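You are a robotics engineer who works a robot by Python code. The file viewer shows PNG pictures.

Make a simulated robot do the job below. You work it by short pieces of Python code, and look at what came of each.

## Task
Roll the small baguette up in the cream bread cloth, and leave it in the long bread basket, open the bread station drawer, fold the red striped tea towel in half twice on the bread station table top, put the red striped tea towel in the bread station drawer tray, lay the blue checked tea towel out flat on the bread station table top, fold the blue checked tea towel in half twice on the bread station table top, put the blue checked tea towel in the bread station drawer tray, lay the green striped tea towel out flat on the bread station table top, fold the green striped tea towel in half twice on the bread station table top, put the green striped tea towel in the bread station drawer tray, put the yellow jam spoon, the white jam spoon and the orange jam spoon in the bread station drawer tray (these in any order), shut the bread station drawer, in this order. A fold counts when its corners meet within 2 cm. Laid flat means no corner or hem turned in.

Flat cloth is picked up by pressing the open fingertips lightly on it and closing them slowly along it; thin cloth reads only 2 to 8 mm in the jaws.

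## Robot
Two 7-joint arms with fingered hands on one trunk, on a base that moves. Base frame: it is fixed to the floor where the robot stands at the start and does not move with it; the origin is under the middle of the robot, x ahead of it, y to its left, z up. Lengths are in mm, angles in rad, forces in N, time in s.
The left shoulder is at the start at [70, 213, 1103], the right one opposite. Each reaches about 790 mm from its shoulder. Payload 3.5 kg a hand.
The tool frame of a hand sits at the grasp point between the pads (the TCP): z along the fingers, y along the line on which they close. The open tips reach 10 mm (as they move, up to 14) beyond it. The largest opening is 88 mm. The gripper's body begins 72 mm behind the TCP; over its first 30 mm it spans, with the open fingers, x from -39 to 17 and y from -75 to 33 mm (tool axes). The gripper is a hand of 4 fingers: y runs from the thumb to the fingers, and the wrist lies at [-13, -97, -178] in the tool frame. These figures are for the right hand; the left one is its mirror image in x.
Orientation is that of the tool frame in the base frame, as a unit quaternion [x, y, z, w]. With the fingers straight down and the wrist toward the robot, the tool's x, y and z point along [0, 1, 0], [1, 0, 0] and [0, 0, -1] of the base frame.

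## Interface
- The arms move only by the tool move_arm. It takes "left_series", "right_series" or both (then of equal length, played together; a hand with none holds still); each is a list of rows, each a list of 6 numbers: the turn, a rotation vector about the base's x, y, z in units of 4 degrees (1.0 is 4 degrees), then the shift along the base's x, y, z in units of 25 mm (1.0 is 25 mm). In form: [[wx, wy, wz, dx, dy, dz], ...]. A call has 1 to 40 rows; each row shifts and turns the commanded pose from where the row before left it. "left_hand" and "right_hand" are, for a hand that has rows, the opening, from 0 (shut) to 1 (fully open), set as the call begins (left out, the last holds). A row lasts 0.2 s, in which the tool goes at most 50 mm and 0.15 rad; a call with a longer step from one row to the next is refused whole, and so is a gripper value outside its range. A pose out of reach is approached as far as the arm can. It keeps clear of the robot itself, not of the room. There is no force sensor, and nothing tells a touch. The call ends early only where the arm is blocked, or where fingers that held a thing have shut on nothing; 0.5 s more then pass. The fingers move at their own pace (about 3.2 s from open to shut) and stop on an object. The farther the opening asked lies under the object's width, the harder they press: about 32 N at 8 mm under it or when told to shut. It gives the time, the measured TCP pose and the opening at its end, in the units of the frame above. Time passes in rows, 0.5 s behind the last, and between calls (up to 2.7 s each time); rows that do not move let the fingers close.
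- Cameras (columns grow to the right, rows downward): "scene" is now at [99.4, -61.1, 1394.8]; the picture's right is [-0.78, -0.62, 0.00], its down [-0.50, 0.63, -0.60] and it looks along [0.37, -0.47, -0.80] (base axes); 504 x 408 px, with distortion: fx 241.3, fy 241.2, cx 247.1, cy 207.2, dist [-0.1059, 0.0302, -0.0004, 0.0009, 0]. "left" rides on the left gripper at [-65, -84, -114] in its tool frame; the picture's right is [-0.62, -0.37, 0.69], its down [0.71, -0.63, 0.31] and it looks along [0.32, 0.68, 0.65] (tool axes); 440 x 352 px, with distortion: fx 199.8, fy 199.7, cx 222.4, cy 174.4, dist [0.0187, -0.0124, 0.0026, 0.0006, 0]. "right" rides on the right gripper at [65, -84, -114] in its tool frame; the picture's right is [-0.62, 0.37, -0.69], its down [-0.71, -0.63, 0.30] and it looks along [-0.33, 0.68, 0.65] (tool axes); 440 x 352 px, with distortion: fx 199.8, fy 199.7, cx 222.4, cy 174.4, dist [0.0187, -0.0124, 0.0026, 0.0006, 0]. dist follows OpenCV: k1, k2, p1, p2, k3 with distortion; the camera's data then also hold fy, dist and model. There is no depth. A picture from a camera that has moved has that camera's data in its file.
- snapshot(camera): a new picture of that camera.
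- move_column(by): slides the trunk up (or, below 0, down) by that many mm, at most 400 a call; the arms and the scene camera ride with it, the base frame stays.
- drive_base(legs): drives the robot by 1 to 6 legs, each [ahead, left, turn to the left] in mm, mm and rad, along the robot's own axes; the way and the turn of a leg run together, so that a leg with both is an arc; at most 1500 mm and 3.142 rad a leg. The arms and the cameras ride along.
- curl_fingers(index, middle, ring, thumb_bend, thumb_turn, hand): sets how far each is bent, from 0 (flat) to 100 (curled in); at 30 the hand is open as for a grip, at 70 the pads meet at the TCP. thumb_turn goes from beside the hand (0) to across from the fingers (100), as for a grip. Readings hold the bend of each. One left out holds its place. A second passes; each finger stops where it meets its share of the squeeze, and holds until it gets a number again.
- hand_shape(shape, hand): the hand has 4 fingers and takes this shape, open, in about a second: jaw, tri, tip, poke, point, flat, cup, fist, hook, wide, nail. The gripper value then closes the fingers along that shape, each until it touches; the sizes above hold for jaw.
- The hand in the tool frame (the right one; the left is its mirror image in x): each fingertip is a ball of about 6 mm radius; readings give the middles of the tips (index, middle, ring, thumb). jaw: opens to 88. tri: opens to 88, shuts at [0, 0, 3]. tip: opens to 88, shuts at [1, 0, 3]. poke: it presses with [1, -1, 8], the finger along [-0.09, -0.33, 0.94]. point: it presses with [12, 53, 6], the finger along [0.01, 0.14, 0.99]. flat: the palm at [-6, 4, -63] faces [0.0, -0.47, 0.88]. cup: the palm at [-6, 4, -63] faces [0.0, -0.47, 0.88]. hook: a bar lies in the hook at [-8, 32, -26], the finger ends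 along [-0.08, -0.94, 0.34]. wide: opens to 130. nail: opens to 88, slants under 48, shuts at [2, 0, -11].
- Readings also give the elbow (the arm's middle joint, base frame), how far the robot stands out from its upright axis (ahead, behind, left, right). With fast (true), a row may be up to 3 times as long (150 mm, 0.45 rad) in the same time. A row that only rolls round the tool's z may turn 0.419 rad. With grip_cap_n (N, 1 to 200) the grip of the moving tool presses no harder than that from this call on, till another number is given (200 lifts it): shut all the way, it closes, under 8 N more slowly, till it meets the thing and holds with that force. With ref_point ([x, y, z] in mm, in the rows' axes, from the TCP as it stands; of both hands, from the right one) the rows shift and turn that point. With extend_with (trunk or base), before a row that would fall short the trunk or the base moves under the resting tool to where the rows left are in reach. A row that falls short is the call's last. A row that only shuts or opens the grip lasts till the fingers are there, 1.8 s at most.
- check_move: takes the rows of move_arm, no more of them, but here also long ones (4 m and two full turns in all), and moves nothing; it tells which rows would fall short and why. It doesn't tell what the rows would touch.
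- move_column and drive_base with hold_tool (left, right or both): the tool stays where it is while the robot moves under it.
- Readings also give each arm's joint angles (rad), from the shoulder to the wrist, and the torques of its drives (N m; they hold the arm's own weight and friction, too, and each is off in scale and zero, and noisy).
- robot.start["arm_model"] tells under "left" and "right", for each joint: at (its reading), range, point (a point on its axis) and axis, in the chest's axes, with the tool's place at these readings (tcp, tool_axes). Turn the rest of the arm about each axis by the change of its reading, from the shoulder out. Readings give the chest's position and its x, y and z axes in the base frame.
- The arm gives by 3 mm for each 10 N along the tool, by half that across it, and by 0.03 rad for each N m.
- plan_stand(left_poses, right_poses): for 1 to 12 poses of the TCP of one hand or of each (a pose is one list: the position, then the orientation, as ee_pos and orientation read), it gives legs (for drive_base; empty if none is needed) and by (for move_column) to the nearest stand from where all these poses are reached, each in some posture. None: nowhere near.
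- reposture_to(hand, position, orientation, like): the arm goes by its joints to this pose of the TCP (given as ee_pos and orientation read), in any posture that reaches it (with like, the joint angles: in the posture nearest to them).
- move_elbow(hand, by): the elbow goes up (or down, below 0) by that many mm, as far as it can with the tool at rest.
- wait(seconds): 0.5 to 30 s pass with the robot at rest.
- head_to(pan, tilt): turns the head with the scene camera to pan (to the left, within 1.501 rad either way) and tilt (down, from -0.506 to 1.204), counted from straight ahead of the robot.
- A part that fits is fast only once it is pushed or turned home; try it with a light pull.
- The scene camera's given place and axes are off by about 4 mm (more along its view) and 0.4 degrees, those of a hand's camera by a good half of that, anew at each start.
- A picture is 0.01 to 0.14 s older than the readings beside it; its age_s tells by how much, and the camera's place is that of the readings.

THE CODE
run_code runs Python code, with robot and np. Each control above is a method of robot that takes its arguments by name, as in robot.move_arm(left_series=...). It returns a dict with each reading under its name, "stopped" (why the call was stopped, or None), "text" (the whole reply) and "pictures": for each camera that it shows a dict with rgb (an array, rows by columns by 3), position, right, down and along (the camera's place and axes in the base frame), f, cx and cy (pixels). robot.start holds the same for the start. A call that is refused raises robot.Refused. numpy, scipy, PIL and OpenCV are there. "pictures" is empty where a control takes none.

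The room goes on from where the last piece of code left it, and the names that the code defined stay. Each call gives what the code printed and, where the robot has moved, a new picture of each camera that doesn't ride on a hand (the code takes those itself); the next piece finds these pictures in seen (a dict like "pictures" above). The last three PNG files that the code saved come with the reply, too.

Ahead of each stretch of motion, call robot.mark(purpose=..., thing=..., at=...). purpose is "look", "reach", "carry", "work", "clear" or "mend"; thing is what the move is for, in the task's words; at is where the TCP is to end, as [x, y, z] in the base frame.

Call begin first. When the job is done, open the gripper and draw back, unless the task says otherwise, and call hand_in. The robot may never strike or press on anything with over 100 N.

Request:
begin()

```text
The code runs in /workdir/runs/start0.
time_s: 0.0
left_ee_pos: [561.2, -24.9, 1104.5]
left_orientation: [0.705, 0.709, 0.001, 0.0]
left_finger_gap: 87.6
left_shape: jaw
left_bend: [30.0, 30.0, 30.0, 30.0, 97.0]
left_fingertips: [[-4.5, 49.0, 1.5], [9.5, 49.8, 3.1], [23.3, 49.4, -0.2], [-0.3, -49.2, 1.3]]
left_joint angles: [2.454, -0.084, 1.037, 1.239, 1.114, -0.394, -0.215]
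left_joint torques: [12.79, 3.23, 1.68, -5.33, -0.21, 0.7, -0.32]
left_elbow: [267.0, 163.0, 1319.0]
right_ee_pos: [179.4, -547.5, 1038.0]
right_orientation: [0.709, 0.705, 0.0, -0.003]
right_finger_gap: 87.6
right_shape: jaw
right_bend: [30.0, 30.0, 30.0, 30.0, 97.0]
right_fingertips: [[4.6, 48.7, 1.3], [-8.6, 50.0, 3.0], [-22.5, 50.2, 0.3], [-0.3, -50.1, 1.0]]
right_joint angles: [2.862, 0.422, -1.918, 1.909, -1.396, -0.559, -0.911]
right_joint torques: [0.31, -12.14, -0.67, -2.63, -0.86, 0.3, 0.0]
right_elbow: [132.0, -358.8, 1353.8]
trunk travel left (down, up): [-666.0, 174.0]
robot x, y, heading: [-1.8, 0.7, 0.003]
stands out: [620.0, 260.0, 270.0, 610.0]
chest position: [2.3, -2.1, 1102.9]
chest axes: [[1.0, 0.0, -0.0021], [0.0, 1.0, 0.0019], [0.0021, -0.0019, 1.0]]
head pan, tilt: [-0.899, 0.929]
at 0 s; pictures: scene
```

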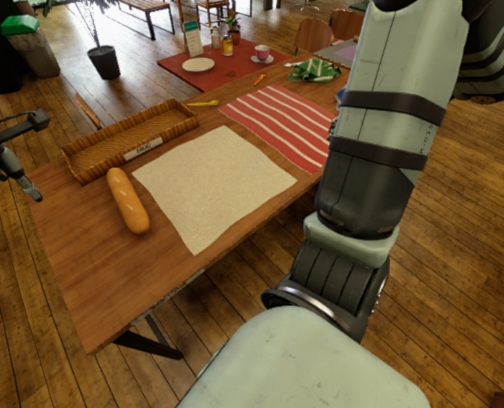

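```python
import json
for k,v in robot.start.items():
    if k=='pictures':
        for c,p in v.items():
            print(c,{a:(b if a!='rgb' else b.shape) for a,b in p.items()})
    else: print(k,v)
from PIL import Image
import cv2
def save(p,name,s=2):
    im=Image.fromarray(p['rgb']); im=im.resize((im.width*s,im.height*s),Image.LANCZOS); im.save(name)
save(robot.start['pictures']['scene'],'s.png',3)
for c in ['left','right']:
    r=robot.snapshot(camera=c)
    save(r['pictures'][c],c+'.png')
print(r.keys())
print([a for a in dir(robot) if not a.startswith('_')])
```

```text
stopped None
text time_s: 0.0
left_ee_pos: [561.2, -24.9, 1104.5]
left_orientation: [0.705, 0.709, 0.001, 0.0]
left_finger_gap: 87.6
left_shape: jaw
left_bend: [30.0, 30.0, 30.0, 30.0, 97.0]
left_fingertips: [[-4.5, 49.0, 1.5], [9.5, 49.8, 3.1], [23.3, 49.4, -0.2], [-0.3, -49.2, 1.3]]
left_joint angles: [2.454, -0.084, 1.037, 1.239, 1.114, -0.394, -0.215]
left_joint torques: [12.79, 3.23, 1.68, -5.33, -0.21, 0.7, -0.32]
left_elbow: [267.0, 163.0, 1319.0]
right_ee_pos: [179.4, -547.5, 1038.0]
right_orientation: [0.709, 0.705, 0.0, -0.003]
right_finger_gap: 87.6
right_shape: jaw
right_bend: [30.0, 30.0, 30.0, 30.0, 97.0]
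right_fingertips: [[4.6, 48.7, 1.3], [-8.6, 50.0, 3.0], [-22.5, 50.2, 0.3], [-0.3, -50.1, 1.0]]
right_joint angles: [2.862, 0.422, -1.918, 1.909, -1.396, -0.559, -0.911]
right_joint torques: [0.31, -12.14, -0.67, -2.63, -0.86, 0.3, 0.0]
right_elbow: [132.0, -358.8, 1353.8]
trunk travel left (down, up): [-666.0, 174.0]
robot x, y, heading: [-1.8, 0.7, 0.003]
stands out: [620.0, 260.0, 270.0, 610.0]
chest position: [2.3, -2.1, 1102.9]
chest axes: [[1.0, 0.0, -0.0021], [0.0, 1.0, 0.0019], [0.0021, -0.0019, 1.0]]
head pan, tilt: [-0.899, 0.929]
time_s 0.0
left_ee_pos [561.2, -24.9, 1104.5]
left_orientation [0.705, 0.709, 0.001, 0.0]
left_finger_gap 87.6
left_shape jaw
left_bend [30.0, 30.0, 30.0, 30.0, 97.0]
left_fingertips [[-4.5, 49.0, 1.5], [9.5, 49.8, 3.1], [23.3, 49.4, -0.2], [-0.3, -49.2, 1.3]]
left_joint angles [2.454, -0.084, 1.037, 1.239, 1.114, -0.394, -0.215]
left_joint torques [12.79, 3.23, 1.68, -5.33, -0.21, 0.7, -0.32]
left_elbow [267.0, 163.0, 1319.0]
right_ee_pos [179.4, -547.5, 1038.0]
right_orientation [0.709, 0.705, 0.0, -0.003]
right_finger_gap 87.6
right_shape jaw
right_bend [30.0, 30.0, 30.0, 30.0, 97.0]
right_fingertips [[4.6, 48.7, 1.3], [-8.6, 50.0, 3.0], [-22.5, 50.2, 0.3], [-0.3, -50.1, 1.0]]
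right_joint angles [2.862, 0.422, -1.918, 1.909, -1.396, -0.559, -0.911]
right_joint torques [0.31, -12.14, -0.67, -2.63, -0.86, 0.3, 0.0]
right_elbow [132.0, -358.8, 1353.8]
trunk travel left (down, up) [-666.0, 174.0]
robot x, y, heading [-1.8, 0.7, 0.003]
stands out [620.0, 260.0, 270.0, 610.0]
chest position [2.3, -2.1, 1102.9]
chest axes [[1.0, 0.0, -0.0021], [0.0, 1.0, 0.0019], [0.0021, -0.0019, 1.0]]
head pan, tilt [-0.899, 0.929]
scene {'position': array([  99.4,  -61.1, 1394.8]), 'right': array([-7.827e-01, -6.224e-01,  4.000e-04]), 'down': array([-0.4993,  0.6275, -0.5974]), 'along': array([ 0.3716, -0.4678, -0.8019]), 'f': 241.3, 'cx': 247.1, 'cy': 207.2, 'fy': 241.2, 'dist': array([-0.1059,  0.0302, -0.0004,  0.0009,  0.    ]), 'model': 'radial', 'age_s': 0.038, 'rgb': (408, 504, 3)}
right {'position': array([  96.6, -482.7, 1151.9]), 'right': array([ 0.3671, -0.6247,  0.6893]), 'down': array([-0.636 , -0.7092, -0.304 ]), 'along': array([ 0.6787, -0.3268, -0.6577]), 'f': 199.8, 'cx': 222.4, 'cy': 174.4, 'fy': 199.7, 'dist': array([ 0.0187, -0.0124,  0.0026,  0.0006,  0.    ]), 'model': 'radial', 'age_s': 0.032, 'rgb': (352, 440, 3)}
left {'position': array([ 476.7,  -90.1, 1218.7]), 'right': array([-0.3648, -0.6205, -0.6942]), 'down': array([-0.6327,  0.7122, -0.3041]), 'along': array([ 0.6832,  0.3283, -0.6523]), 'f': 199.8, 'cx': 222.4, 'cy': 174.4, 'fy': 199.7, 'dist': array([ 0.0187, -0.0124,  0.0026,  0.0006,  0.    ]), 'model': 'radial', 'age_s': 0.036, 'rgb': (352, 440, 3)}
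arm_model {'left': {'at': [2.45376, -0.08412, 1.03673, 1.23918, 1.11404, -0.39392, -0.2145], 'range': [[-1.15192, 2.96706], [-0.40143, 2.56563], [-2.56563, 2.56563], [0.03491, 2.51327], [-1.46608, 1.46608], [-2.00713, 2.00713], [-3.00197, 3.00197]], 'point': [[67.7, 147.5, 0.0], [67.7, 215.0, -0.1], [123.6, 207.7, 68.2], [264.0, 165.8, 216.6], [396.5, -14.2, 218.0], [458.5, -8.0, 181.3], [491.9, -8.0, 137.6]], 'axis': [[0.0, -1.0, 0.0019], [-0.7739, 0.0012, 0.6333], [-0.6311, 0.0825, -0.7713], [0.6932, 0.5063, -0.513], [0.4833, 0.2015, 0.852], [0.1742, -0.9758, 0.132], [-0.6068, -0.0008, 0.7949]], 'slides': [False, False, False, False, False, False, False], 'tcp': [556.6, -20.7, 4.1], 'tool_axes': [[-0.0051, 1.0, -0.0029], [1.0, 0.0051, 0.0062], [0.0062, -0.0028, -1.0]]}, 'right': {'at': [2.86217, 0.42272, -1.91812, 1.90956, -1.39574, -0.55816, -0.91193], 'range': [[-1.15192, 2.96706], [-0.40143, 2.56563], [-2.56563, 2.56563], [0.03491, 2.51327], [-1.46608, 1.46608], [-2.00713, 2.00713], [-3.00197, 3.00197]], 'point': [[67.7, -143.3, 0.6], [67.7, -210.8, 0.7], [89.8, -246.9, 78.4], [128.9, -356.2, 251.8], [22.7, -524.8, 150.7], [78.2, -555.4, 115.9], [111.3, -555.6, 72.0]], 'axis': [[0.0, -1.0, 0.0019], [0.9618, -0.0005, -0.2738], [0.2497, -0.4086, 0.8779], [0.8661, -0.3111, -0.3912], [-0.0916, 0.6706, -0.7362], [-0.6346, -0.609, -0.4758], [0.6024, -0.0042, -0.7982]], 'slides': [False, False, False, False, False, False, False], 'tcp': [175.2, -543.5, -61.9], 'tool_axes': [[0.0058, 1.0, -0.0008], [1.0, -0.0058, 0.0007], [0.0007, -0.0008, -1.0]]}}
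dict_keys(['stopped', 'text', 'taken', 'pictures'])
['Refused', 'start']
at 0 s; pictures: s.png, left.png, right.png
```

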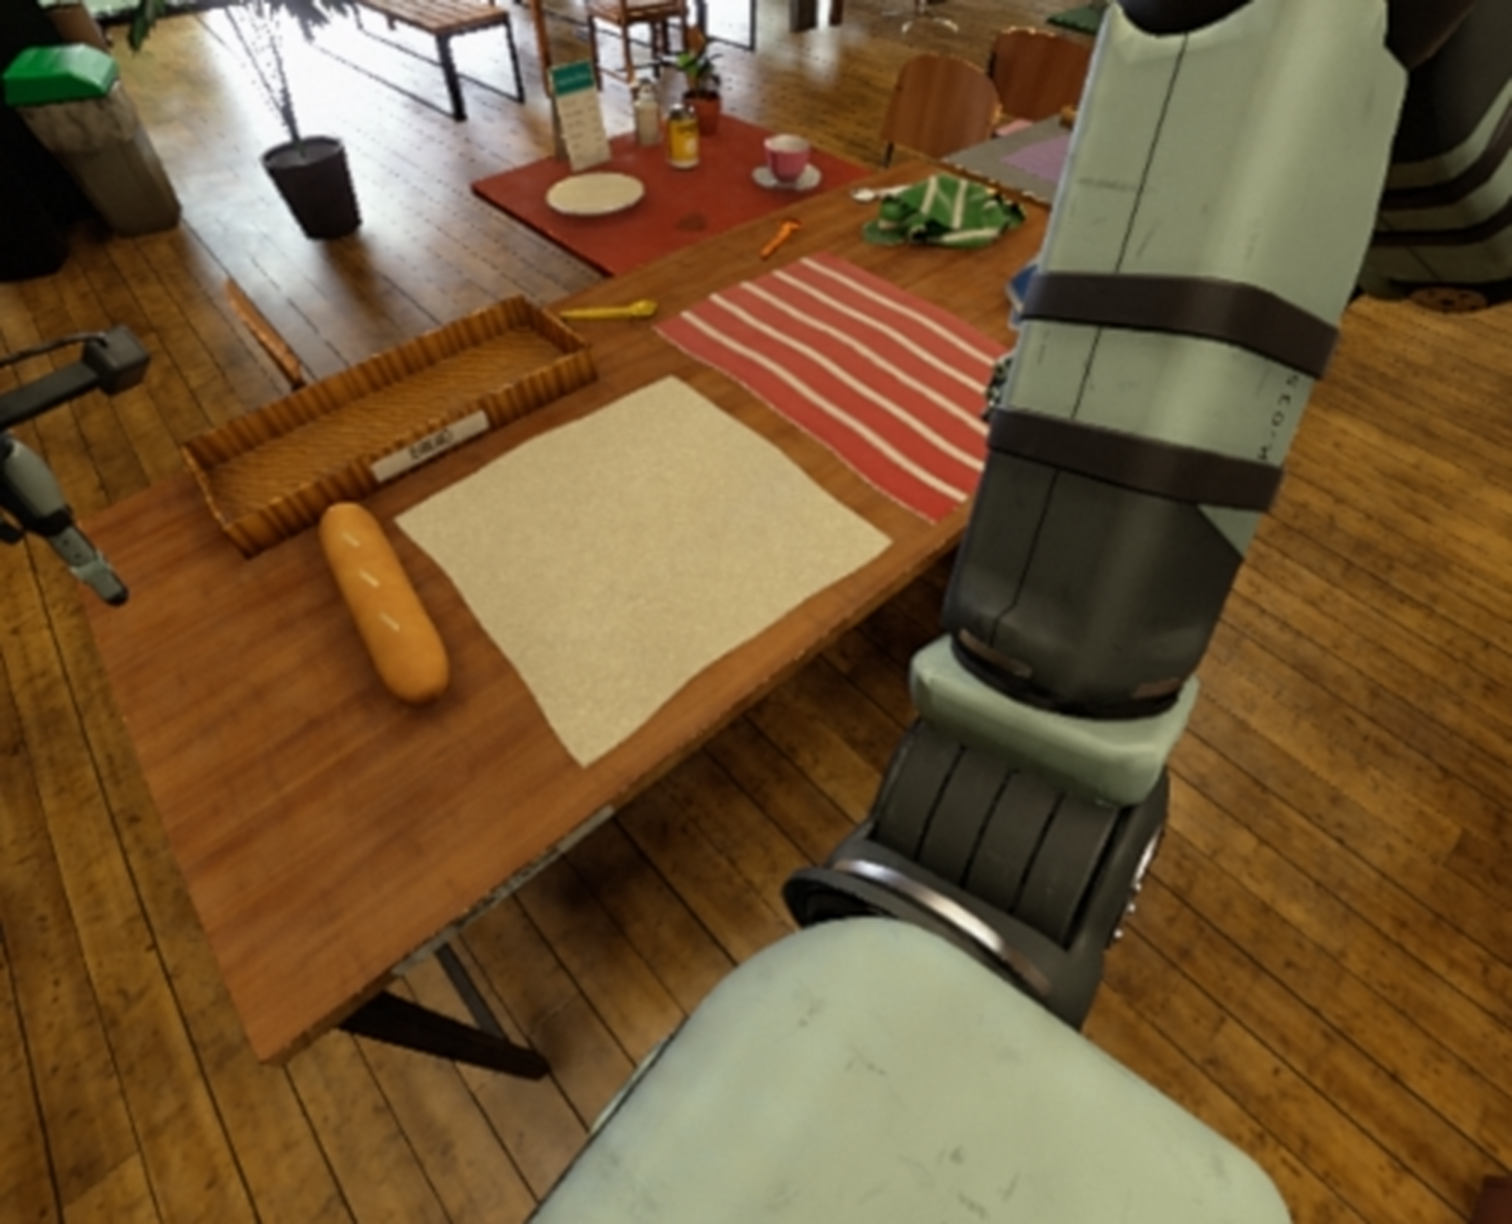

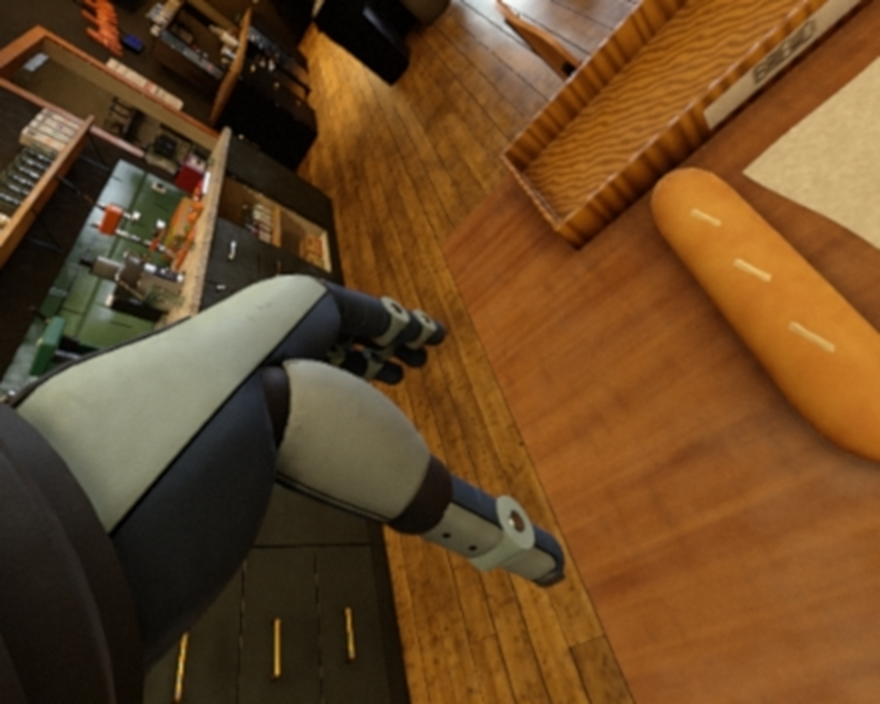

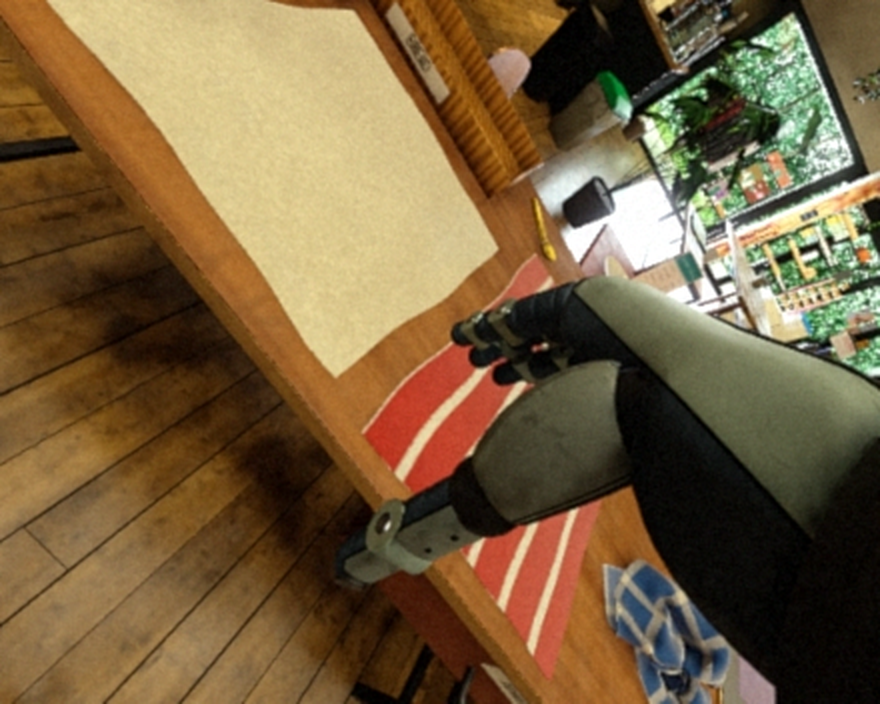

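```python
from scipy.spatial.transform import Rotation as Rot
np.set_printoptions(precision=1,suppress=True,linewidth=150)
def Kof(p): return np.array([[p['f'],0,p['cx']],[0,p.get('fy',p['f']),p['cy']],[0,0,1.]])
def ray(p,uv,s=1):
    u=(np.array(uv,float)+0.5)/s-0.5
    n=cv2.undistortPointsIter(u.reshape(1,1,2),Kof(p),np.array(p['dist'],float),None,None,(cv2.TERM_CRITERIA_COUNT|cv2.TERM_CRITERIA_EPS,100,1e-9)).ravel()
    d=n[0]*np.array(p['right'])+n[1]*np.array(p['down'])+np.array(p['along'])
    return np.array(p['position'],float),d/np.linalg.norm(d)
def onz(p,uv,z,s=1):
    o,d=ray(p,uv,s); return o+d*(z-o[2])/d[2]
def tri(*obs):
    A=np.zeros((3,3));b=np.zeros(3);R=[]
    for p,uv,s in obs:
        o,d=ray(p,uv,s);M=np.eye(3)-np.outer(d,d);A+=M;b+=M@o;R.append((o,M))
    x=np.linalg.solve(A,b)
    return x,[round(float(np.linalg.norm(M@(x-o))),1) for o,M in R]
def proj(p,X):
    X=np.atleast_2d(np.array(X,float))-np.array(p['position'])
    c=np.stack([X@p['right'],X@p['down'],X@p['along']],1)
    uv,_=cv2.projectPoints(c,np.zeros(3),np.zeros(3),Kof(p),np.array(p['dist'],float))
    return uv.reshape(-1,2),c[:,2]
def ortho(p,z,x0,x1,y0,y1,res=1.0,name=None,grid=50):
    # top view: picture up = +x, picture left = +y
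    xs=np.arange(x1,x0,-res); ys=np.arange(y1,y0,-res)
    Y,X=np.meshgrid(ys,xs)
    P=np.stack([X.ravel(),Y.ravel(),np.full(X.size,z)],1)-np.array(p['position'])
    a=P@p['along']; u=(P@p['right'])/a; v=(P@p['down'])/a
    k1,k2,p1,p2,k3=p['dist']; r2=u*u+v*v; rad=1+k1*r2+k2*r2*r2+k3*r2**3
    uu=u*rad+2*p1*u*v+p2*(r2+2*u*u); vv=v*rad+p1*(r2+2*v*v)+2*p2*u*v
    mu=(uu*p['f']+p['cx']); mv=(vv*p['fy']+p['cy'])
    bad=(a<=0)|(r2>3.5); mu[bad]=-10
    im=cv2.remap(p['rgb'],mu.reshape(X.shape).astype(np.float32),mv.reshape(X.shape).astype(np.float32),cv2.INTER_CUBIC)
    im=np.ascontiguousarray(im)
    if grid:
        ov=im.copy()
        for x in np.arange(np.ceil(x0/grid)*grid,x1,grid):
            r=int(round((x1-x)/res)); cv2.line(ov,(0,r),(im.shape[1],r),(0,255,255),1)
        for y in np.arange(np.ceil(y0/grid)*grid,y1,grid):
            c=int(round((y1-y)/res)); cv2.line(ov,(c,0),(c,im.shape[0]),(0,255,255),1)
        im=cv2.addWeighted(ov,0.3,im,0.7,0)
        for x in np.arange(np.ceil(x0/grid)*grid,x1,grid):
            r=int(round((x1-x)/res)); cv2.putText(im,str(int(x)),(2,r-2),0,0.4,(255,255,255),1)
        for y in np.arange(np.ceil(y0/grid)*grid,y1,grid):
            c=int(round((y1-y)/res)); cv2.putText(im,str(int(y)),(c+1,11),0,0.35,(255,255,255),1)
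    if name: Image.fromarray(im).save(name)
    return im
S0=robot.start['pictures']['scene'];L0=robot.start['pictures']['left'];R0=robot.start['pictures']['right']
print(tri((S0,(397,519),3),(L0,(743,172),2),(R0,(356,10),2)))
print(tri((S0,(672,376),3),(R0,(498,248),2)))
print(tri((S0,(892,542),3),(R0,(335,377),2)))
print(tri((S0,(934,522),3),(R0,(363,433),2)))
print('basket',tri((S0,(246,556),3),(L0,(577,247),2)),tri((S0,(226,527),3),(L0,(559,227),2)),tri((S0,(183,447),3),(L0,(503,157),2)))
```

```text
(array([ 728.5, -253.1,  847.1]), [4.7, 2.2, 2.6])
(array([ 669.5, -632.5,  841.7]), [5.5, 5.5])
(array([ 292.5, -557.4,  843.3]), [5.7, 5.7])
(array([ 271.6, -609.7,  843.8]), [6.5, 6.5])
basket (array([ 788.2, -115.9,  873.9]), [0.8, 0.8]) (array([ 786.2, -117.5,  915.9]), [1.0, 1.0]) (array([ 924.4, -142.3,  928.9]), [2.4, 2.4])
at 0 s; pictures: none, as the robot has not moved
```

```python
ortho(S0,843,100,1200,-1700,200,1.5,'o1.png',100)
ortho(R0,843,0,1100,-1700,200,1.5,'o2.png',100)
ortho(L0,843,100,1200,-800,200,1.5,'o3.png',100);
```

```text
at 0 s; pictures: o1.png, o2.png, o3.png
```

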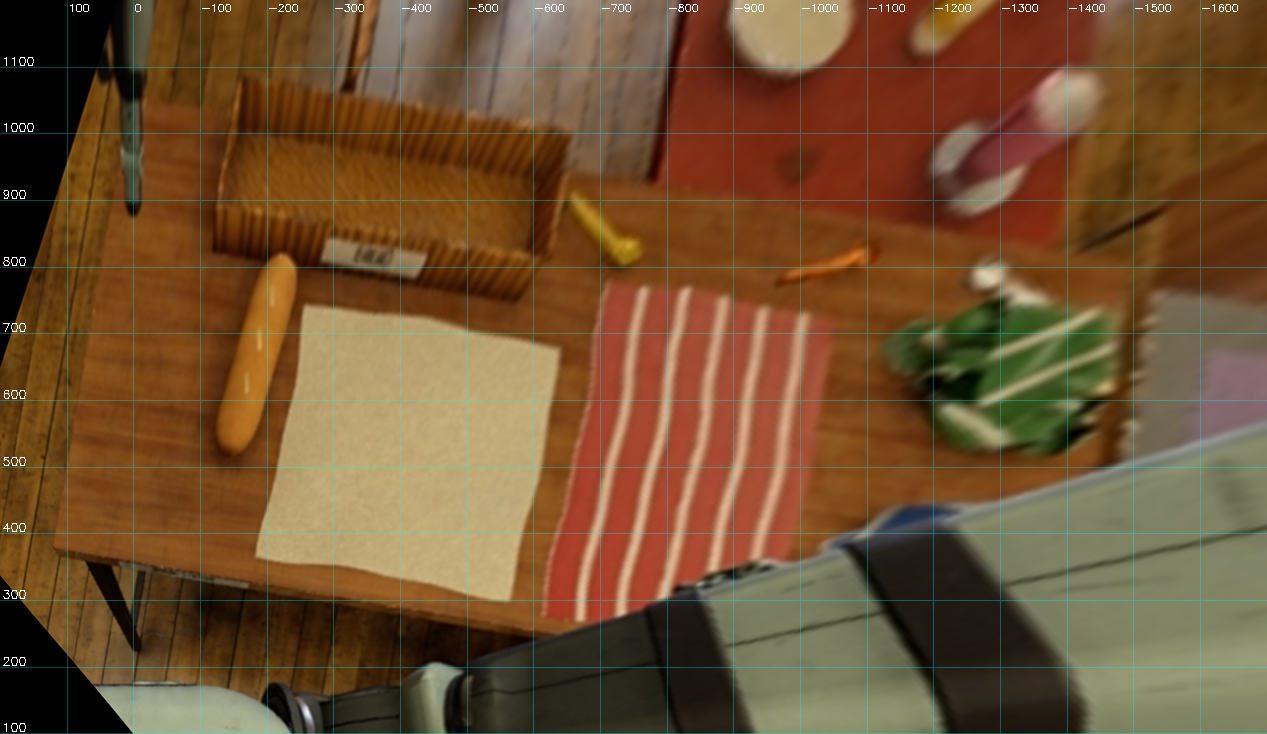

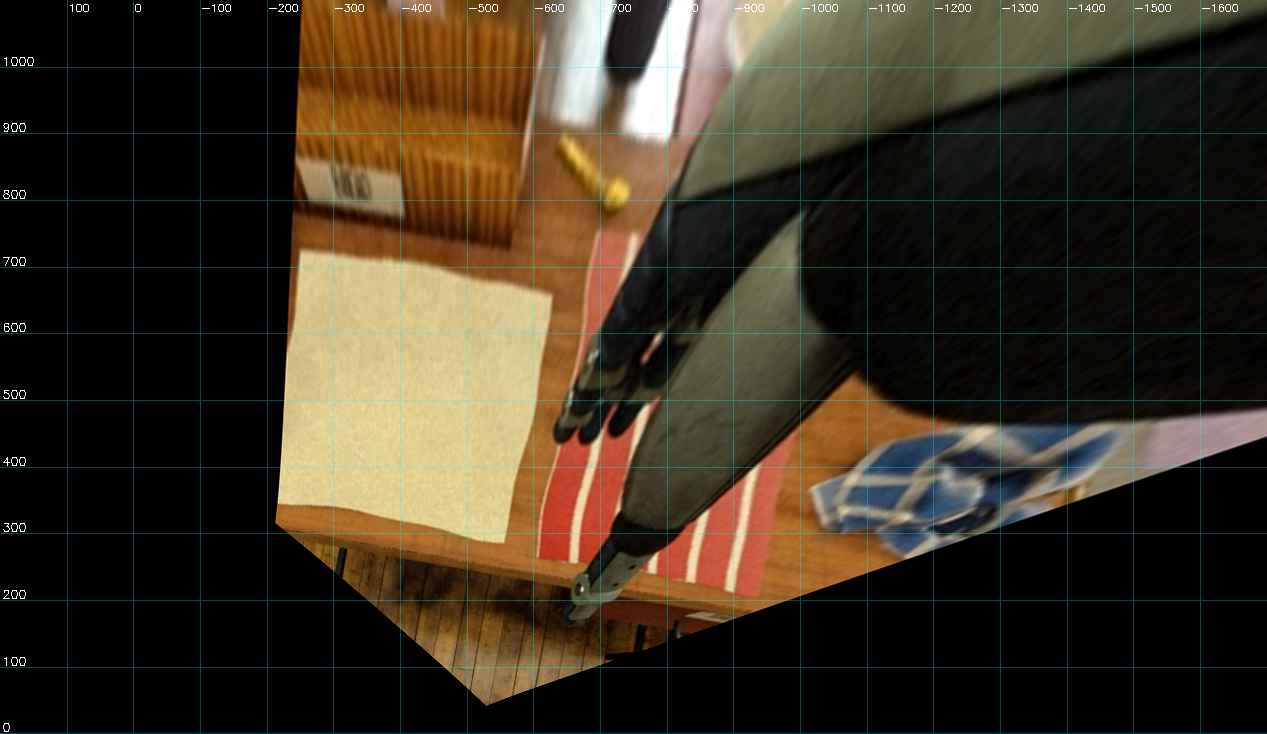

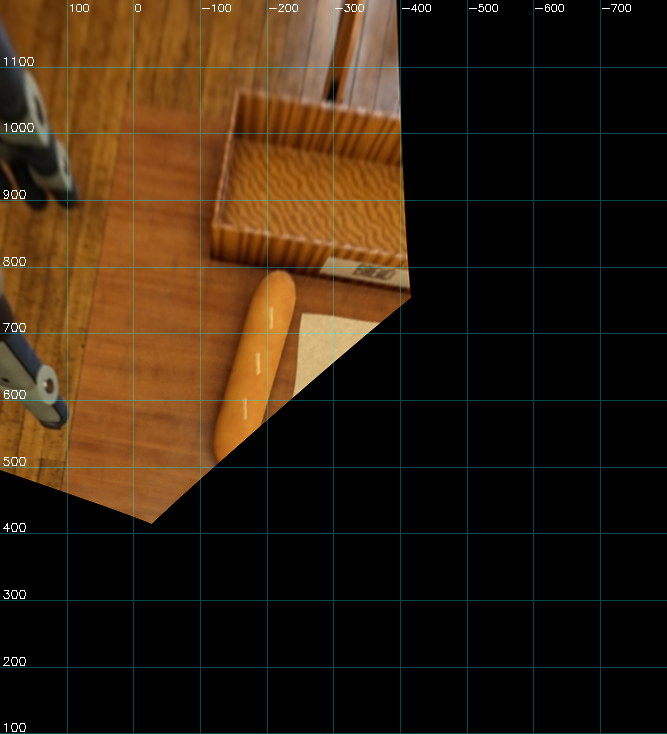

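```python
robot.mark(purpose="look",thing="floor along the bread station table",at=[179,-547,1038])
r=robot.head_to(pan=-1.5,tilt=0.8)
print(r['text'])
S1=r['pictures']['scene'] if r['pictures'] else robot.snapshot(camera='scene')['pictures']['scene']
save(S1,'s.png',2)
```

```text
time_s: 1.4
left_ee_pos: [561.4, -25.1, 1104.3]
left_orientation: [0.705, 0.709, 0.001, 0.0]
left_finger_gap: 87.6
left_shape: jaw
left_bend: [30.0, 30.0, 30.0, 30.0, 97.0]
left_fingertips: [[-4.5, 49.0, 1.5], [9.5, 49.8, 3.1], [23.3, 49.4, -0.2], [-0.3, -49.2, 1.3]]
left_joint angles: [2.452, -0.086, 1.035, 1.236, 1.114, -0.396, -0.216]
left_joint torques: [12.67, 3.05, 1.63, -5.07, -0.2, 0.74, -0.28]
left_elbow: [267.0, 163.0, 1319.0]
right_ee_pos: [179.3, -547.1, 1038.1]
right_orientation: [0.709, 0.705, -0.001, -0.003]
right_finger_gap: 87.8
right_shape: jaw
right_bend: [30.0, 30.0, 30.0, 30.0, 97.0]
right_fingertips: [[4.6, 48.7, 1.3], [-8.6, 50.0, 3.0], [-22.5, 50.2, 0.3], [-0.3, -50.1, 1.0]]
right_joint angles: [2.862, 0.422, -1.918, 1.911, -1.396, -0.56, -0.911]
right_joint torques: [0.49, -11.82, -0.69, -2.74, -0.84, 0.28, -0.04]
right_elbow: [132.1, -357.9, 1353.9]
trunk travel left (down, up): [-666.0, 174.0]
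robot x, y, heading: [-1.8, 0.7, 0.003]
stands out: [630.0, 260.0, 270.0, 610.0]
chest position: [2.3, -2.2, 1102.9]
chest axes: [[1.0, 0.0, -0.0021], [0.0, 1.0, 0.002], [0.0021, -0.002, 1.0]]
head pan, tilt: [-1.499, 0.799]
at 1 s; pictures: scene, s.png
```

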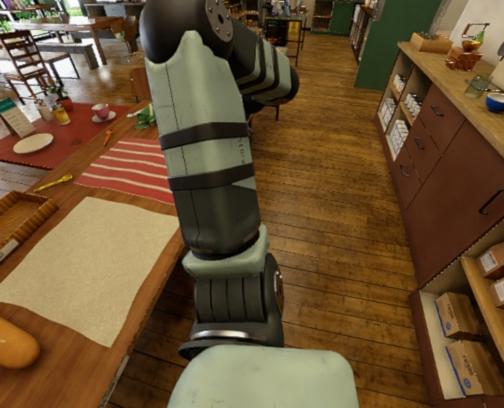

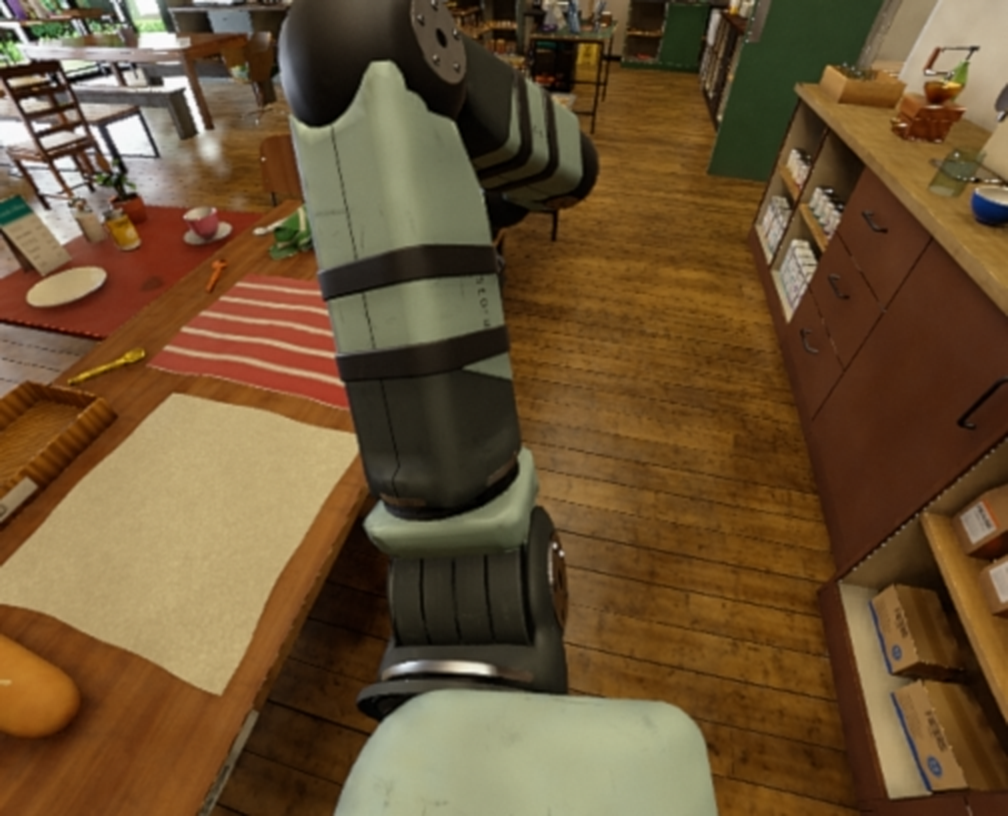

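```python
TH=-0.173
U=np.array([np.cos(TH),np.sin(TH),0]);V=np.array([-np.sin(TH),np.cos(TH),0]);Z=np.array([0,0,1.])
def toT(p): p=np.array(p,float); return np.array([p@U,p@V,p[2]])
def toB(t): return t[0]*U+t[1]*V+t[2]*Z
for uv in [(752,240),(800,420),(835,570),(822,590),(850,810)]:
    print('floor',toT(onz(S1,uv,0,2)))
for uv in [(797,87),(1005,318)]:
    print('top',toT(onz(S1,uv,900,2)))
for uv in [(365,475),(200,812),(250,715)]:
    print('edge',toT(onz(S1,uv,843,2)))
for nm,uv in [('A',(397,519)),('B',(672,376)),('C',(892,542)),('D',(585,767)),('corner',(262,1060)),('edge',(965,505)),('far',(80,525)),('far',(925,160))]:
    print(nm,toT(onz(S0,uv,843,3)))
for nm,uv in [('B',(173,394)),('D',(221,694))]:
    print(nm,toT(onz(S1,uv,843,2)))
AM=robot.start['arm_model']
def fk(side,q):
    m=AM[side]; R=np.eye(3); t=np.zeros(3); pts=[];axs=[]
    for i in range(7):
        p=np.array(m['point'][i]);a=np.array(m['axis'][i]);a=a/np.linalg.norm(a)
        pts.append(R@p+t);axs.append(R@a)
        Ri=Rot.from_rotvec(a*(q[i]-m['at'][i])).as_matrix()
        t=t+R@(p-Ri@p); R=R@Ri
    return R@np.array(m['tcp'])+t, R@np.array(m['tool_axes']).T, np.array(pts), np.array(axs)
for s in ['left','right']:
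    p,R,pts,axs=fk(s,np.zeros(7)); print(s,p,'\n',pts,'\n',np.round(axs,2).tolist(),np.round(R,2).tolist())
```

```text
floor [ -870.5 -3392.7    -0. ]
floor [ -844.3 -1677.2     0. ]
floor [-836.1 -984.8    0. ]
floor [-778.7 -903.1    0. ]
floor [-736.8 -328.7    0. ]
top [ -805.9 -3376.5   900. ]
top [ -748.6 -1066.9   900. ]
edge [ 357.4 -436.7  843. ]
edge [347.5 -24.5 843. ]
edge [ 346.7 -111.6  843. ]
A [ 772.9 -126.9  843. ]
B [ 774.5 -512.6  843. ]
C [ 390.6 -502.5  843. ]
D [ 390.4 -118.1  843. ]
corner [354.1 182.7 843. ]
edge [ 374.  -605.5  843. ]
far [1029.1  163.8  843. ]
far [ 1033.  -1349.1   843. ]
B [ 769.9 -511.8  843. ]
D [ 388.9 -120.5  843. ]
left [  39.6  200.9 -789.6] 
 [[  67.7  147.5    0. ]
 [  67.7  215.    -0.2]
 [  67.9  214.8  -88.7]
 [  39.3  214.4 -295.3]
 [  68.8  214.  -516.9]
 [  68.8  214.  -589.2]
 [  69.   213.8 -644.2]] 
 [[0.0, -1.0, 0.0], [1.0, 0.0, 0.0], [-0.0, 0.0, 1.0], [0.0, 1.0, -0.0], [1.0, -0.0, 0.0], [-0.0, -1.0, 0.0], [-0.0, 0.0, 1.0]] [[0.0, 0.8, -0.6], [1.0, -0.0, -0.0], [-0.0, -0.6, -0.8]]
right [  39.5 -199.5 -788.6] 
 [[  67.7 -143.3    0.6]
 [  67.7 -210.8    0.8]
 [  67.9 -210.9  -87.7]
 [  39.3 -211.3 -294.4]
 [  68.7 -211.7 -515.9]
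 [  68.8 -211.8 -588.2]
 [  68.9 -211.9 -643.2]] 
 [[0.0, -1.0, 0.0], [-1.0, 0.0, -0.0], [0.0, -0.0, -1.0], [0.0, 1.0, -0.0], [-1.0, 0.0, -0.0], [-0.0, -1.0, 0.0], [0.0, -0.0, -1.0]] [[0.0, 0.8, -0.6], [1.0, -0.0, -0.0], [-0.0, -0.6, -0.8]]
at 1 s; pictures: none, as the robot has not moved
```

```python
from scipy.optimize import least_squares
RD=np.array([[0,1,0],[1,0,0],[0,0,-1.]]).T   # fingers down, wrist toward robot
def ori(yaw=0,pitch=0,roll=0):
    # yaw about z; pitch>0: fingers point forward (away from wrist side); roll about the horizontal closing line; degrees. In a frame whose x is 'ahead'
    return Rot.from_euler('z',yaw,degrees=True).as_matrix()@Rot.from_euler('y',-pitch,degrees=True).as_matrix()@Rot.from_euler('x',roll,degrees=True).as_matrix()@RD
def ik(side,p,R,q0,w=0.0,qref=None):
    rg=np.array(AM[side]['range']); lo,hi=rg[:,0]+0.02,rg[:,1]-0.02
    qref=np.array(q0 if qref is None else qref,float)
    def f(q):
        pp,RR,_,_=fk(side,q)
        return np.r_[(pp-p),200*Rot.from_matrix(RR@R.T).as_rotvec(),w*(q-qref)]
    s=least_squares(f,np.clip(q0,lo+1e-3,hi-1e-3),bounds=(lo,hi),max_nfev=100)
    return s.x,np.linalg.norm(s.fun[:6])
rng=np.random.default_rng(0)
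def fam(side,p,R,n=40):
    rg=np.array(AM[side]['range']); out=[]
    for i in range(n):
        q,e=ik(side,np.array(p,float),R,rng.uniform(rg[:,0],rg[:,1]))
        if e<1: out.append((fk(side,q)[2][3],q))
    out.sort(key=lambda a:a[0][2]); return out
np.set_printoptions(precision=2,suppress=True,linewidth=170)
for dz in (-260,-400):
    print(dz)
    F=fam('left',[450,100,dz],ori(0,0))
    for el,q in F[::3]: print(el.round(),q)
```

```text
-260
[ 243.  330. -209.] [ 0.64  0.49  2.09  2.19 -0.89  1.87 -2.9 ]
[ 263.  338. -186.] [ 0.78  0.52  1.91  2.18 -1.1   1.9  -2.96]
[340. 328.  31.] [1.7  0.49 1.36 2.15 1.45 0.62 0.11]
[340. 327.  33.] [1.71 0.48 1.35 2.15 1.44 0.62 0.11]
[318. 251. 155.] [2.2  0.19 0.72 2.2  0.83 0.47 0.26]
[301. 207. 182.] [2.32 0.02 0.54 2.21 0.61 0.44 0.33]
[274. 137. 199.] [ 2.43 -0.24  0.33  2.22  0.3   0.41  0.42]
-400
[ 126.  251. -289.] [ 0.12  0.19  2.43  1.91 -0.9   1.3   2.97]
[ 268.  357. -167.] [ 0.84  0.59  1.88  1.89  1.1   1.16 -0.79]
[ 311.  348. -105.] [ 1.17  0.56  1.45  1.9   1.05  1.03 -0.48]
[356. 285.  -5.] [ 1.62  0.31  0.83  1.92  0.83  0.83 -0.06]
[360. 261.  15.] [1.7  0.22 0.71 1.93 0.76 0.79 0.03]
[361. 218.  42.] [1.8  0.06 0.53 1.94 0.64 0.73 0.17]
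[352. 158.  64.] [ 1.88 -0.16  0.33  1.95  0.47  0.67  0.35]
[333. 101.  70.] [ 1.93 -0.38  0.15  1.96  0.31  0.63  0.52]
at 1 s; pictures: none, as the robot has not moved
```

```python
def reach(side,y,dz,R):
    q=np.array([1.6,0.3,0.8,1.9,0.8,0.8,0.]) if side=='left' else np.array([1.6,0.3,-0.8,1.9,-0.8,0.8,0.])
    x=450
    while x<1000:
        q2,e=ik(side,np.array([x,y,dz]),R,q)
        if e>1: break
        q=q2;x+=10
    return x-10
for dz in (-200,-260,-330,-400):
    print(dz,[(p,reach('left',170,dz,ori(0,p))) for p in (-30,0,15,30,45)])
print(robot.plan_stand(left_poses=[[700,100,850,0.707,0.707,0,0]]))
```

```text
-200 [(-30, 650), (0, 750), (15, 790), (30, 440), (45, 440)]
-260 [(-30, 650), (0, 750), (15, 780), (30, 810), (45, 810)]
-330 [(-30, 640), (0, 730), (15, 770), (30, 780), (45, 780)]
-400 [(-30, 620), (0, 710), (15, 740), (30, 750), (45, 740)]
{'stopped': None, 'text': 'legs: [[75.0, 0.0, 0.0]]\nby: 0.0', 'legs': [[75.0, 0.0, 0.0]], 'by': 0.0, 'pictures': {}}
at 1 s; pictures: scene
```

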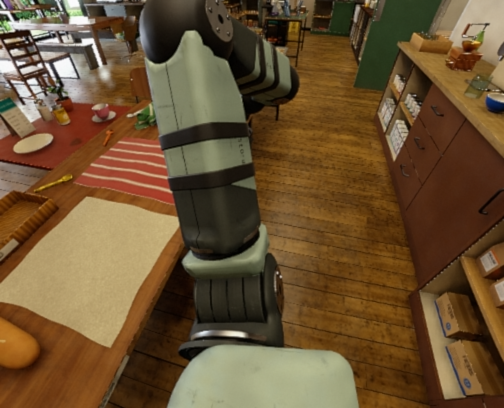

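```python
robot.mark(purpose="look",thing="bread station table edge and own base",at=[561,-25,1104])
r=robot.head_to(pan=0,tilt=1.2)
S2=r['pictures']['scene']; print(S2['position'],S2['along'])
save(S2,'s.png',2)
```

```text
Traceback (most recent call last):
  File "code8", line 3, in <module>
    S2=r['pictures']['scene']; print(S2['position'],S2['along'])
       ~~~~~~~~~~~~~^^^^^^^^^
KeyError: 'scene'
at 3 s; pictures: scene
```

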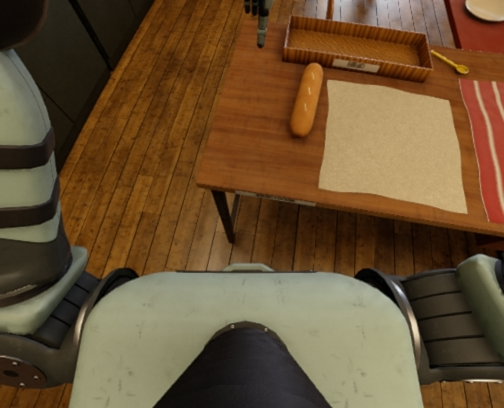

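```python
def snap(c='scene'): return robot.snapshot(camera=c)['pictures'][c]
S2=snap(); print(S2['position'],S2['along'],S2['down'])
save(S2,'s.png',3)
for z in (1180,1100,1000,850,300):
    print(z,onz(S2,(248,271),z),onz(S2,(248,263),z))
def orthoT(p,z,u0,u1,v0,v1,res=1.0,name=None,grid=50):
    q=dict(p); 
    for k in ('position','right','down','along'): q[k]=toT(p[k])
    return ortho(q,z,u0,u1,v0,v1,res,name,grid)
orthoT(S2,843,300,1080,-700,220,0.8,'o1.png');
```

```text
[ 109.2   -2.5 1376.9] [ 0.36  0.   -0.93] [-0.93  0.   -0.36]
1180 [ 130.35   -2.81 1180.  ] [ 136.72   -2.82 1180.  ]
1100 [ 138.95   -2.94 1100.  ] [ 147.9    -2.95 1100.  ]
1000 [ 149.69   -3.1  1000.  ] [ 161.88   -3.11 1000.  ]
850 [165.81  -3.34 850.  ] [182.85  -3.36 850.  ]
300 [224.9   -4.22 300.  ] [259.72  -4.25 300.  ]
at 3 s; pictures: s.png, o1.png
```

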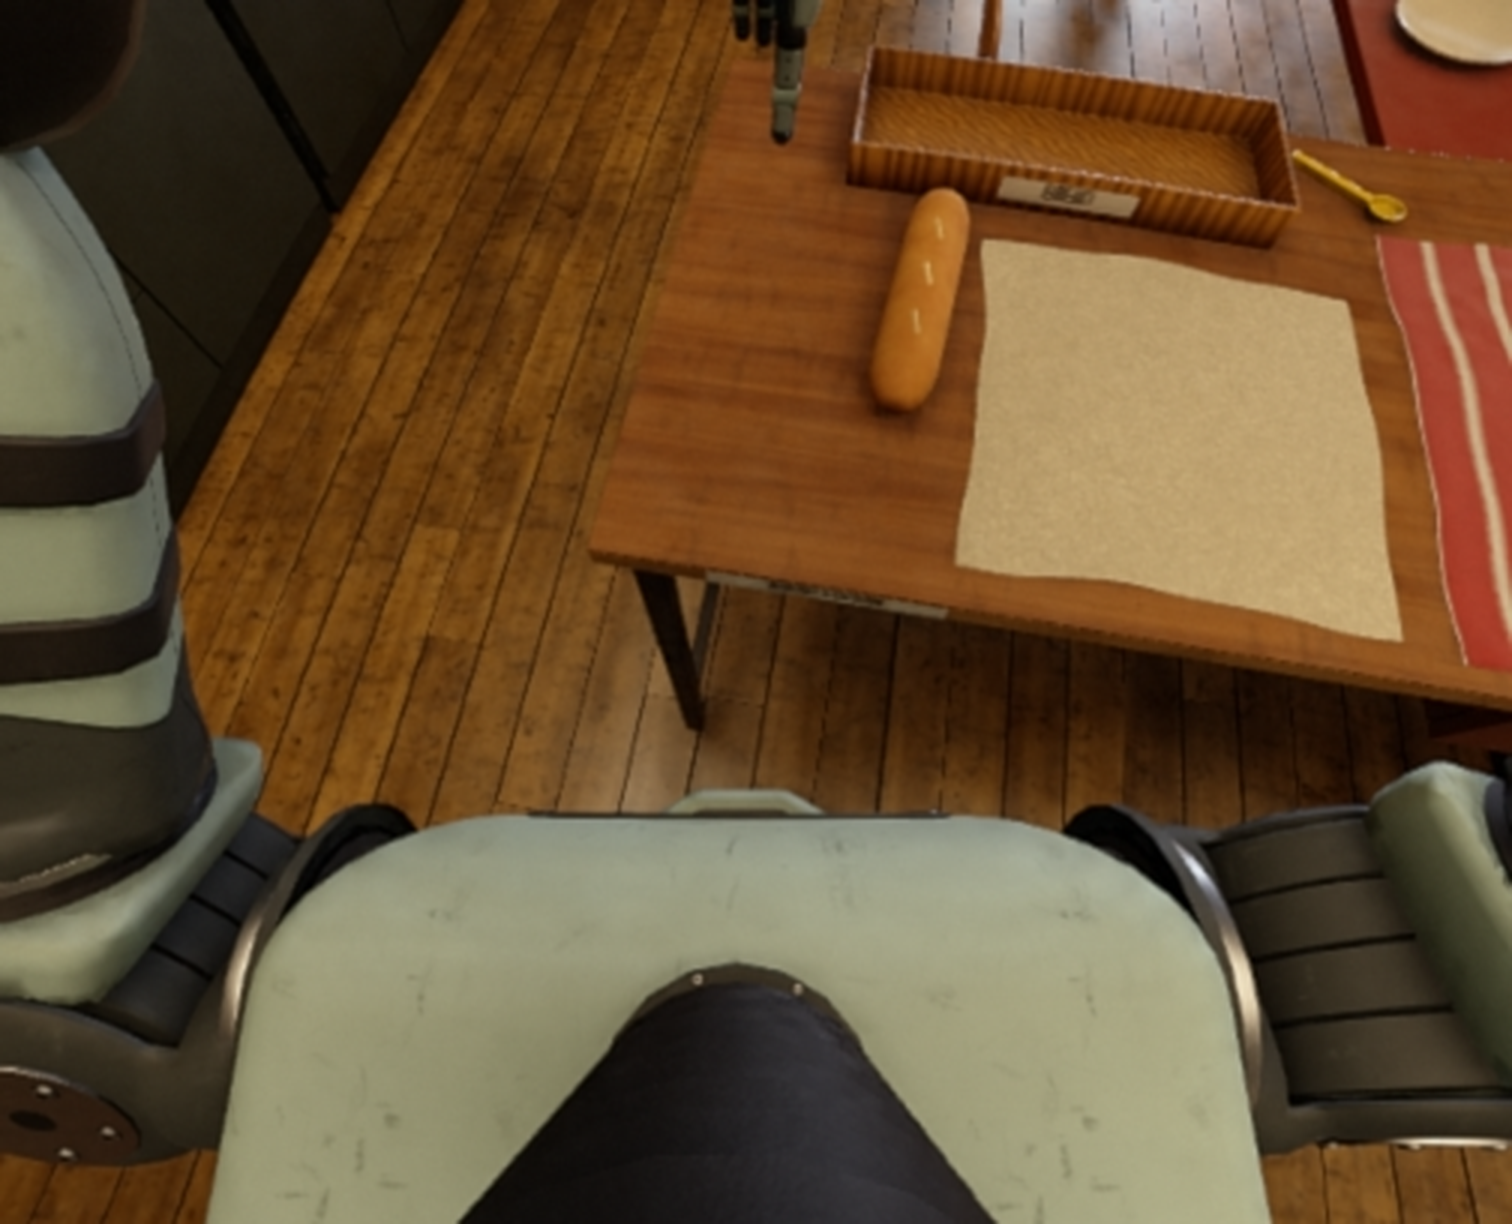

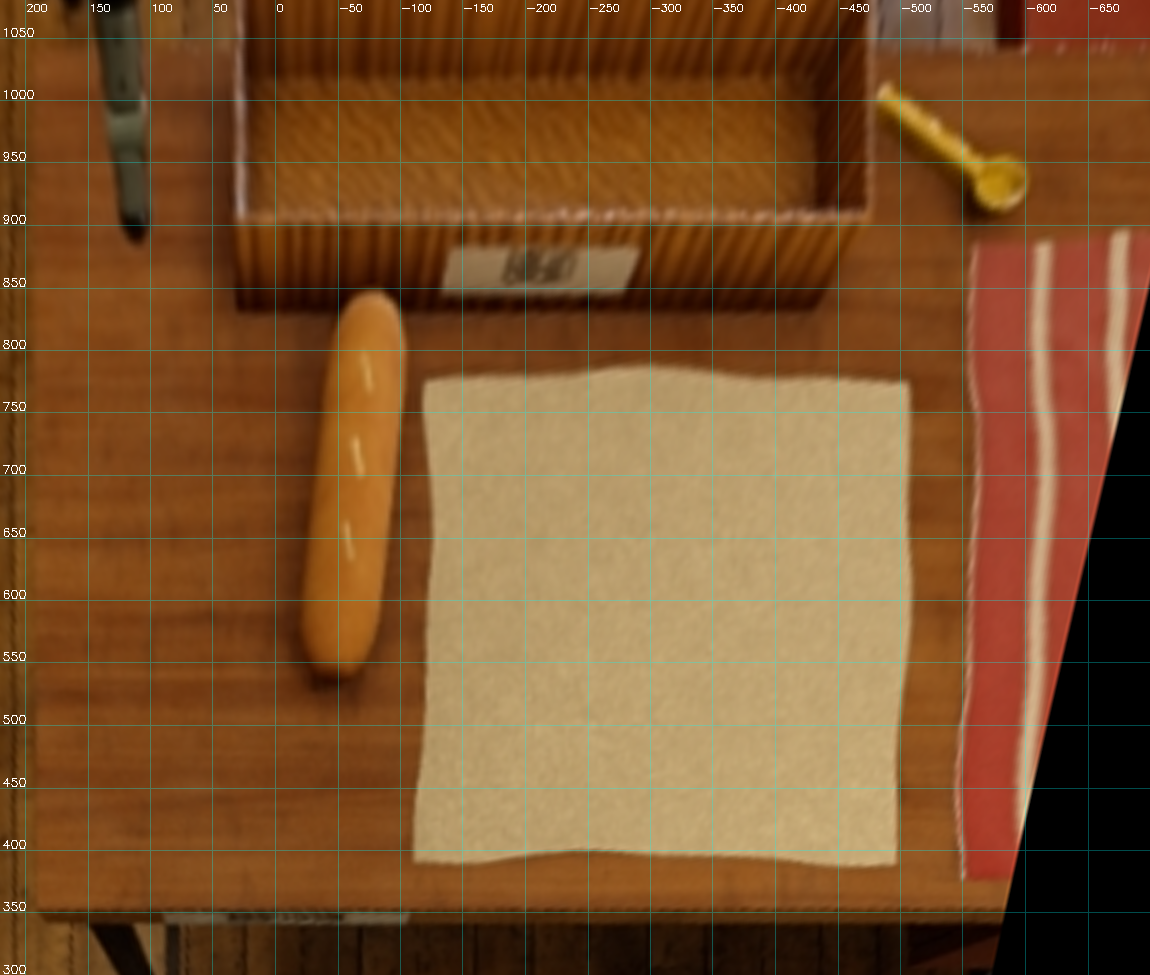

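```python
ST={'r':r}
def upd(r):
    if 'left_ee_pos' in r: ST['r']=r
    return r
def base():
    x,y,h=ST['r']['robot x, y, heading']; t=toT([x,y,0]); return t[0],t[1],h-TH
def leg_to(u,v,dh=0.0):
    x,y,h=ST['r']['robot x, y, heading']
    tgt=toB([u,v,0]); d=np.array([tgt[0]-x,tgt[1]-y]); th=TH+dh-h
    c,s=np.cos(-h),np.sin(-h); d=np.array([c*d[0]-s*d[1],s*d[0]+c*d[1]])
    if abs(th)>1e-6:
        M=np.array([[np.sin(th),-(1-np.cos(th))],[1-np.cos(th),np.sin(th)]])/th
        d=np.linalg.solve(M,d)
    return [float(d[0]),float(d[1]),float(th)]
RT=Rot.from_euler('z',TH).as_matrix()
def pose(side):
    r=ST['r']; return toT(r[side+'_ee_pos']), RT.T@Rot.from_quat(r[side+'_orientation']).as_matrix()
def ypr(R):
    e=Rot.from_matrix(R@RD.T).as_euler('ZYX',degrees=True); return np.array([e[0],-e[1],e[2]])
def show(sides=('left','right')):
    r=ST['r']
    print('t',r['time_s'],'stopped',r['stopped'],'base',np.round(base(),3),'chest z',r['chest position'][2])
    for s in sides:
        p,R=pose(s); print(' ',s,p.round(1),'ypr',ypr(R).round(1),'gap',r[s+'_finger_gap'],'bend',r[s+'_bend'],'elbow',toT(r[s+'_elbow']).round(),'q',np.round(r[s+'_joint angles'],2))
robot.mark(purpose="reach",thing="small baguette",at=toB([680,-310,1200]).tolist())
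leg=leg_to(110,-290); print(leg)
upd(robot.drive_base(legs=[leg])); show()
upd(robot.move_column(by=100)); show()
S3=snap(); save(S3,'s.png',2)
orthoT(S3,843,300,1080,-950,220,1,'o1.png');
```

```text
[86.05123010213879, -299.4763871270363, -0.176]
t 6.3 stopped None base [ 104.97 -284.68   -0.01] chest z 1102.8
  left [ 672.7 -317.9 1104. ] ypr [-0.1 -0.   0.2] gap 87.6 bend [30.0, 30.0, 30.0, 30.0, 97.0] elbow [ 380. -128. 1319.] q [ 2.45 -0.09  1.03  1.24  1.12 -0.4  -0.22]
  right [ 286.9 -837.4 1038.4] ypr [-0.8 -0.2  0.1] gap 87.8 bend [30.0, 30.0, 30.0, 30.0, 97.0] elbow [ 240. -648. 1354.] q [ 2.86  0.42 -1.92  1.91 -1.4  -0.56 -0.91]
t 8.1 stopped None base [ 104.95 -284.58   -0.01] chest z 1202.6
  left [ 672.7 -319.  1203.2] ypr [-0.1 -0.   0.2] gap 87.6 bend [30.0, 30.0, 30.0, 30.0, 97.0] elbow [ 380. -129. 1419.] q [ 2.45 -0.09  1.04  1.24  1.12 -0.39 -0.22]
  right [ 287.9 -838.1 1137.6] ypr [-0.8 -0.4  0.3] gap 87.8 bend [30.0, 30.0, 30.0, 30.0, 97.0] elbow [ 240. -648. 1454.] q [ 2.86  0.42 -1.92  1.91 -1.39 -0.56 -0.91]
at 8 s; pictures: scene, s.png, o1.png
```

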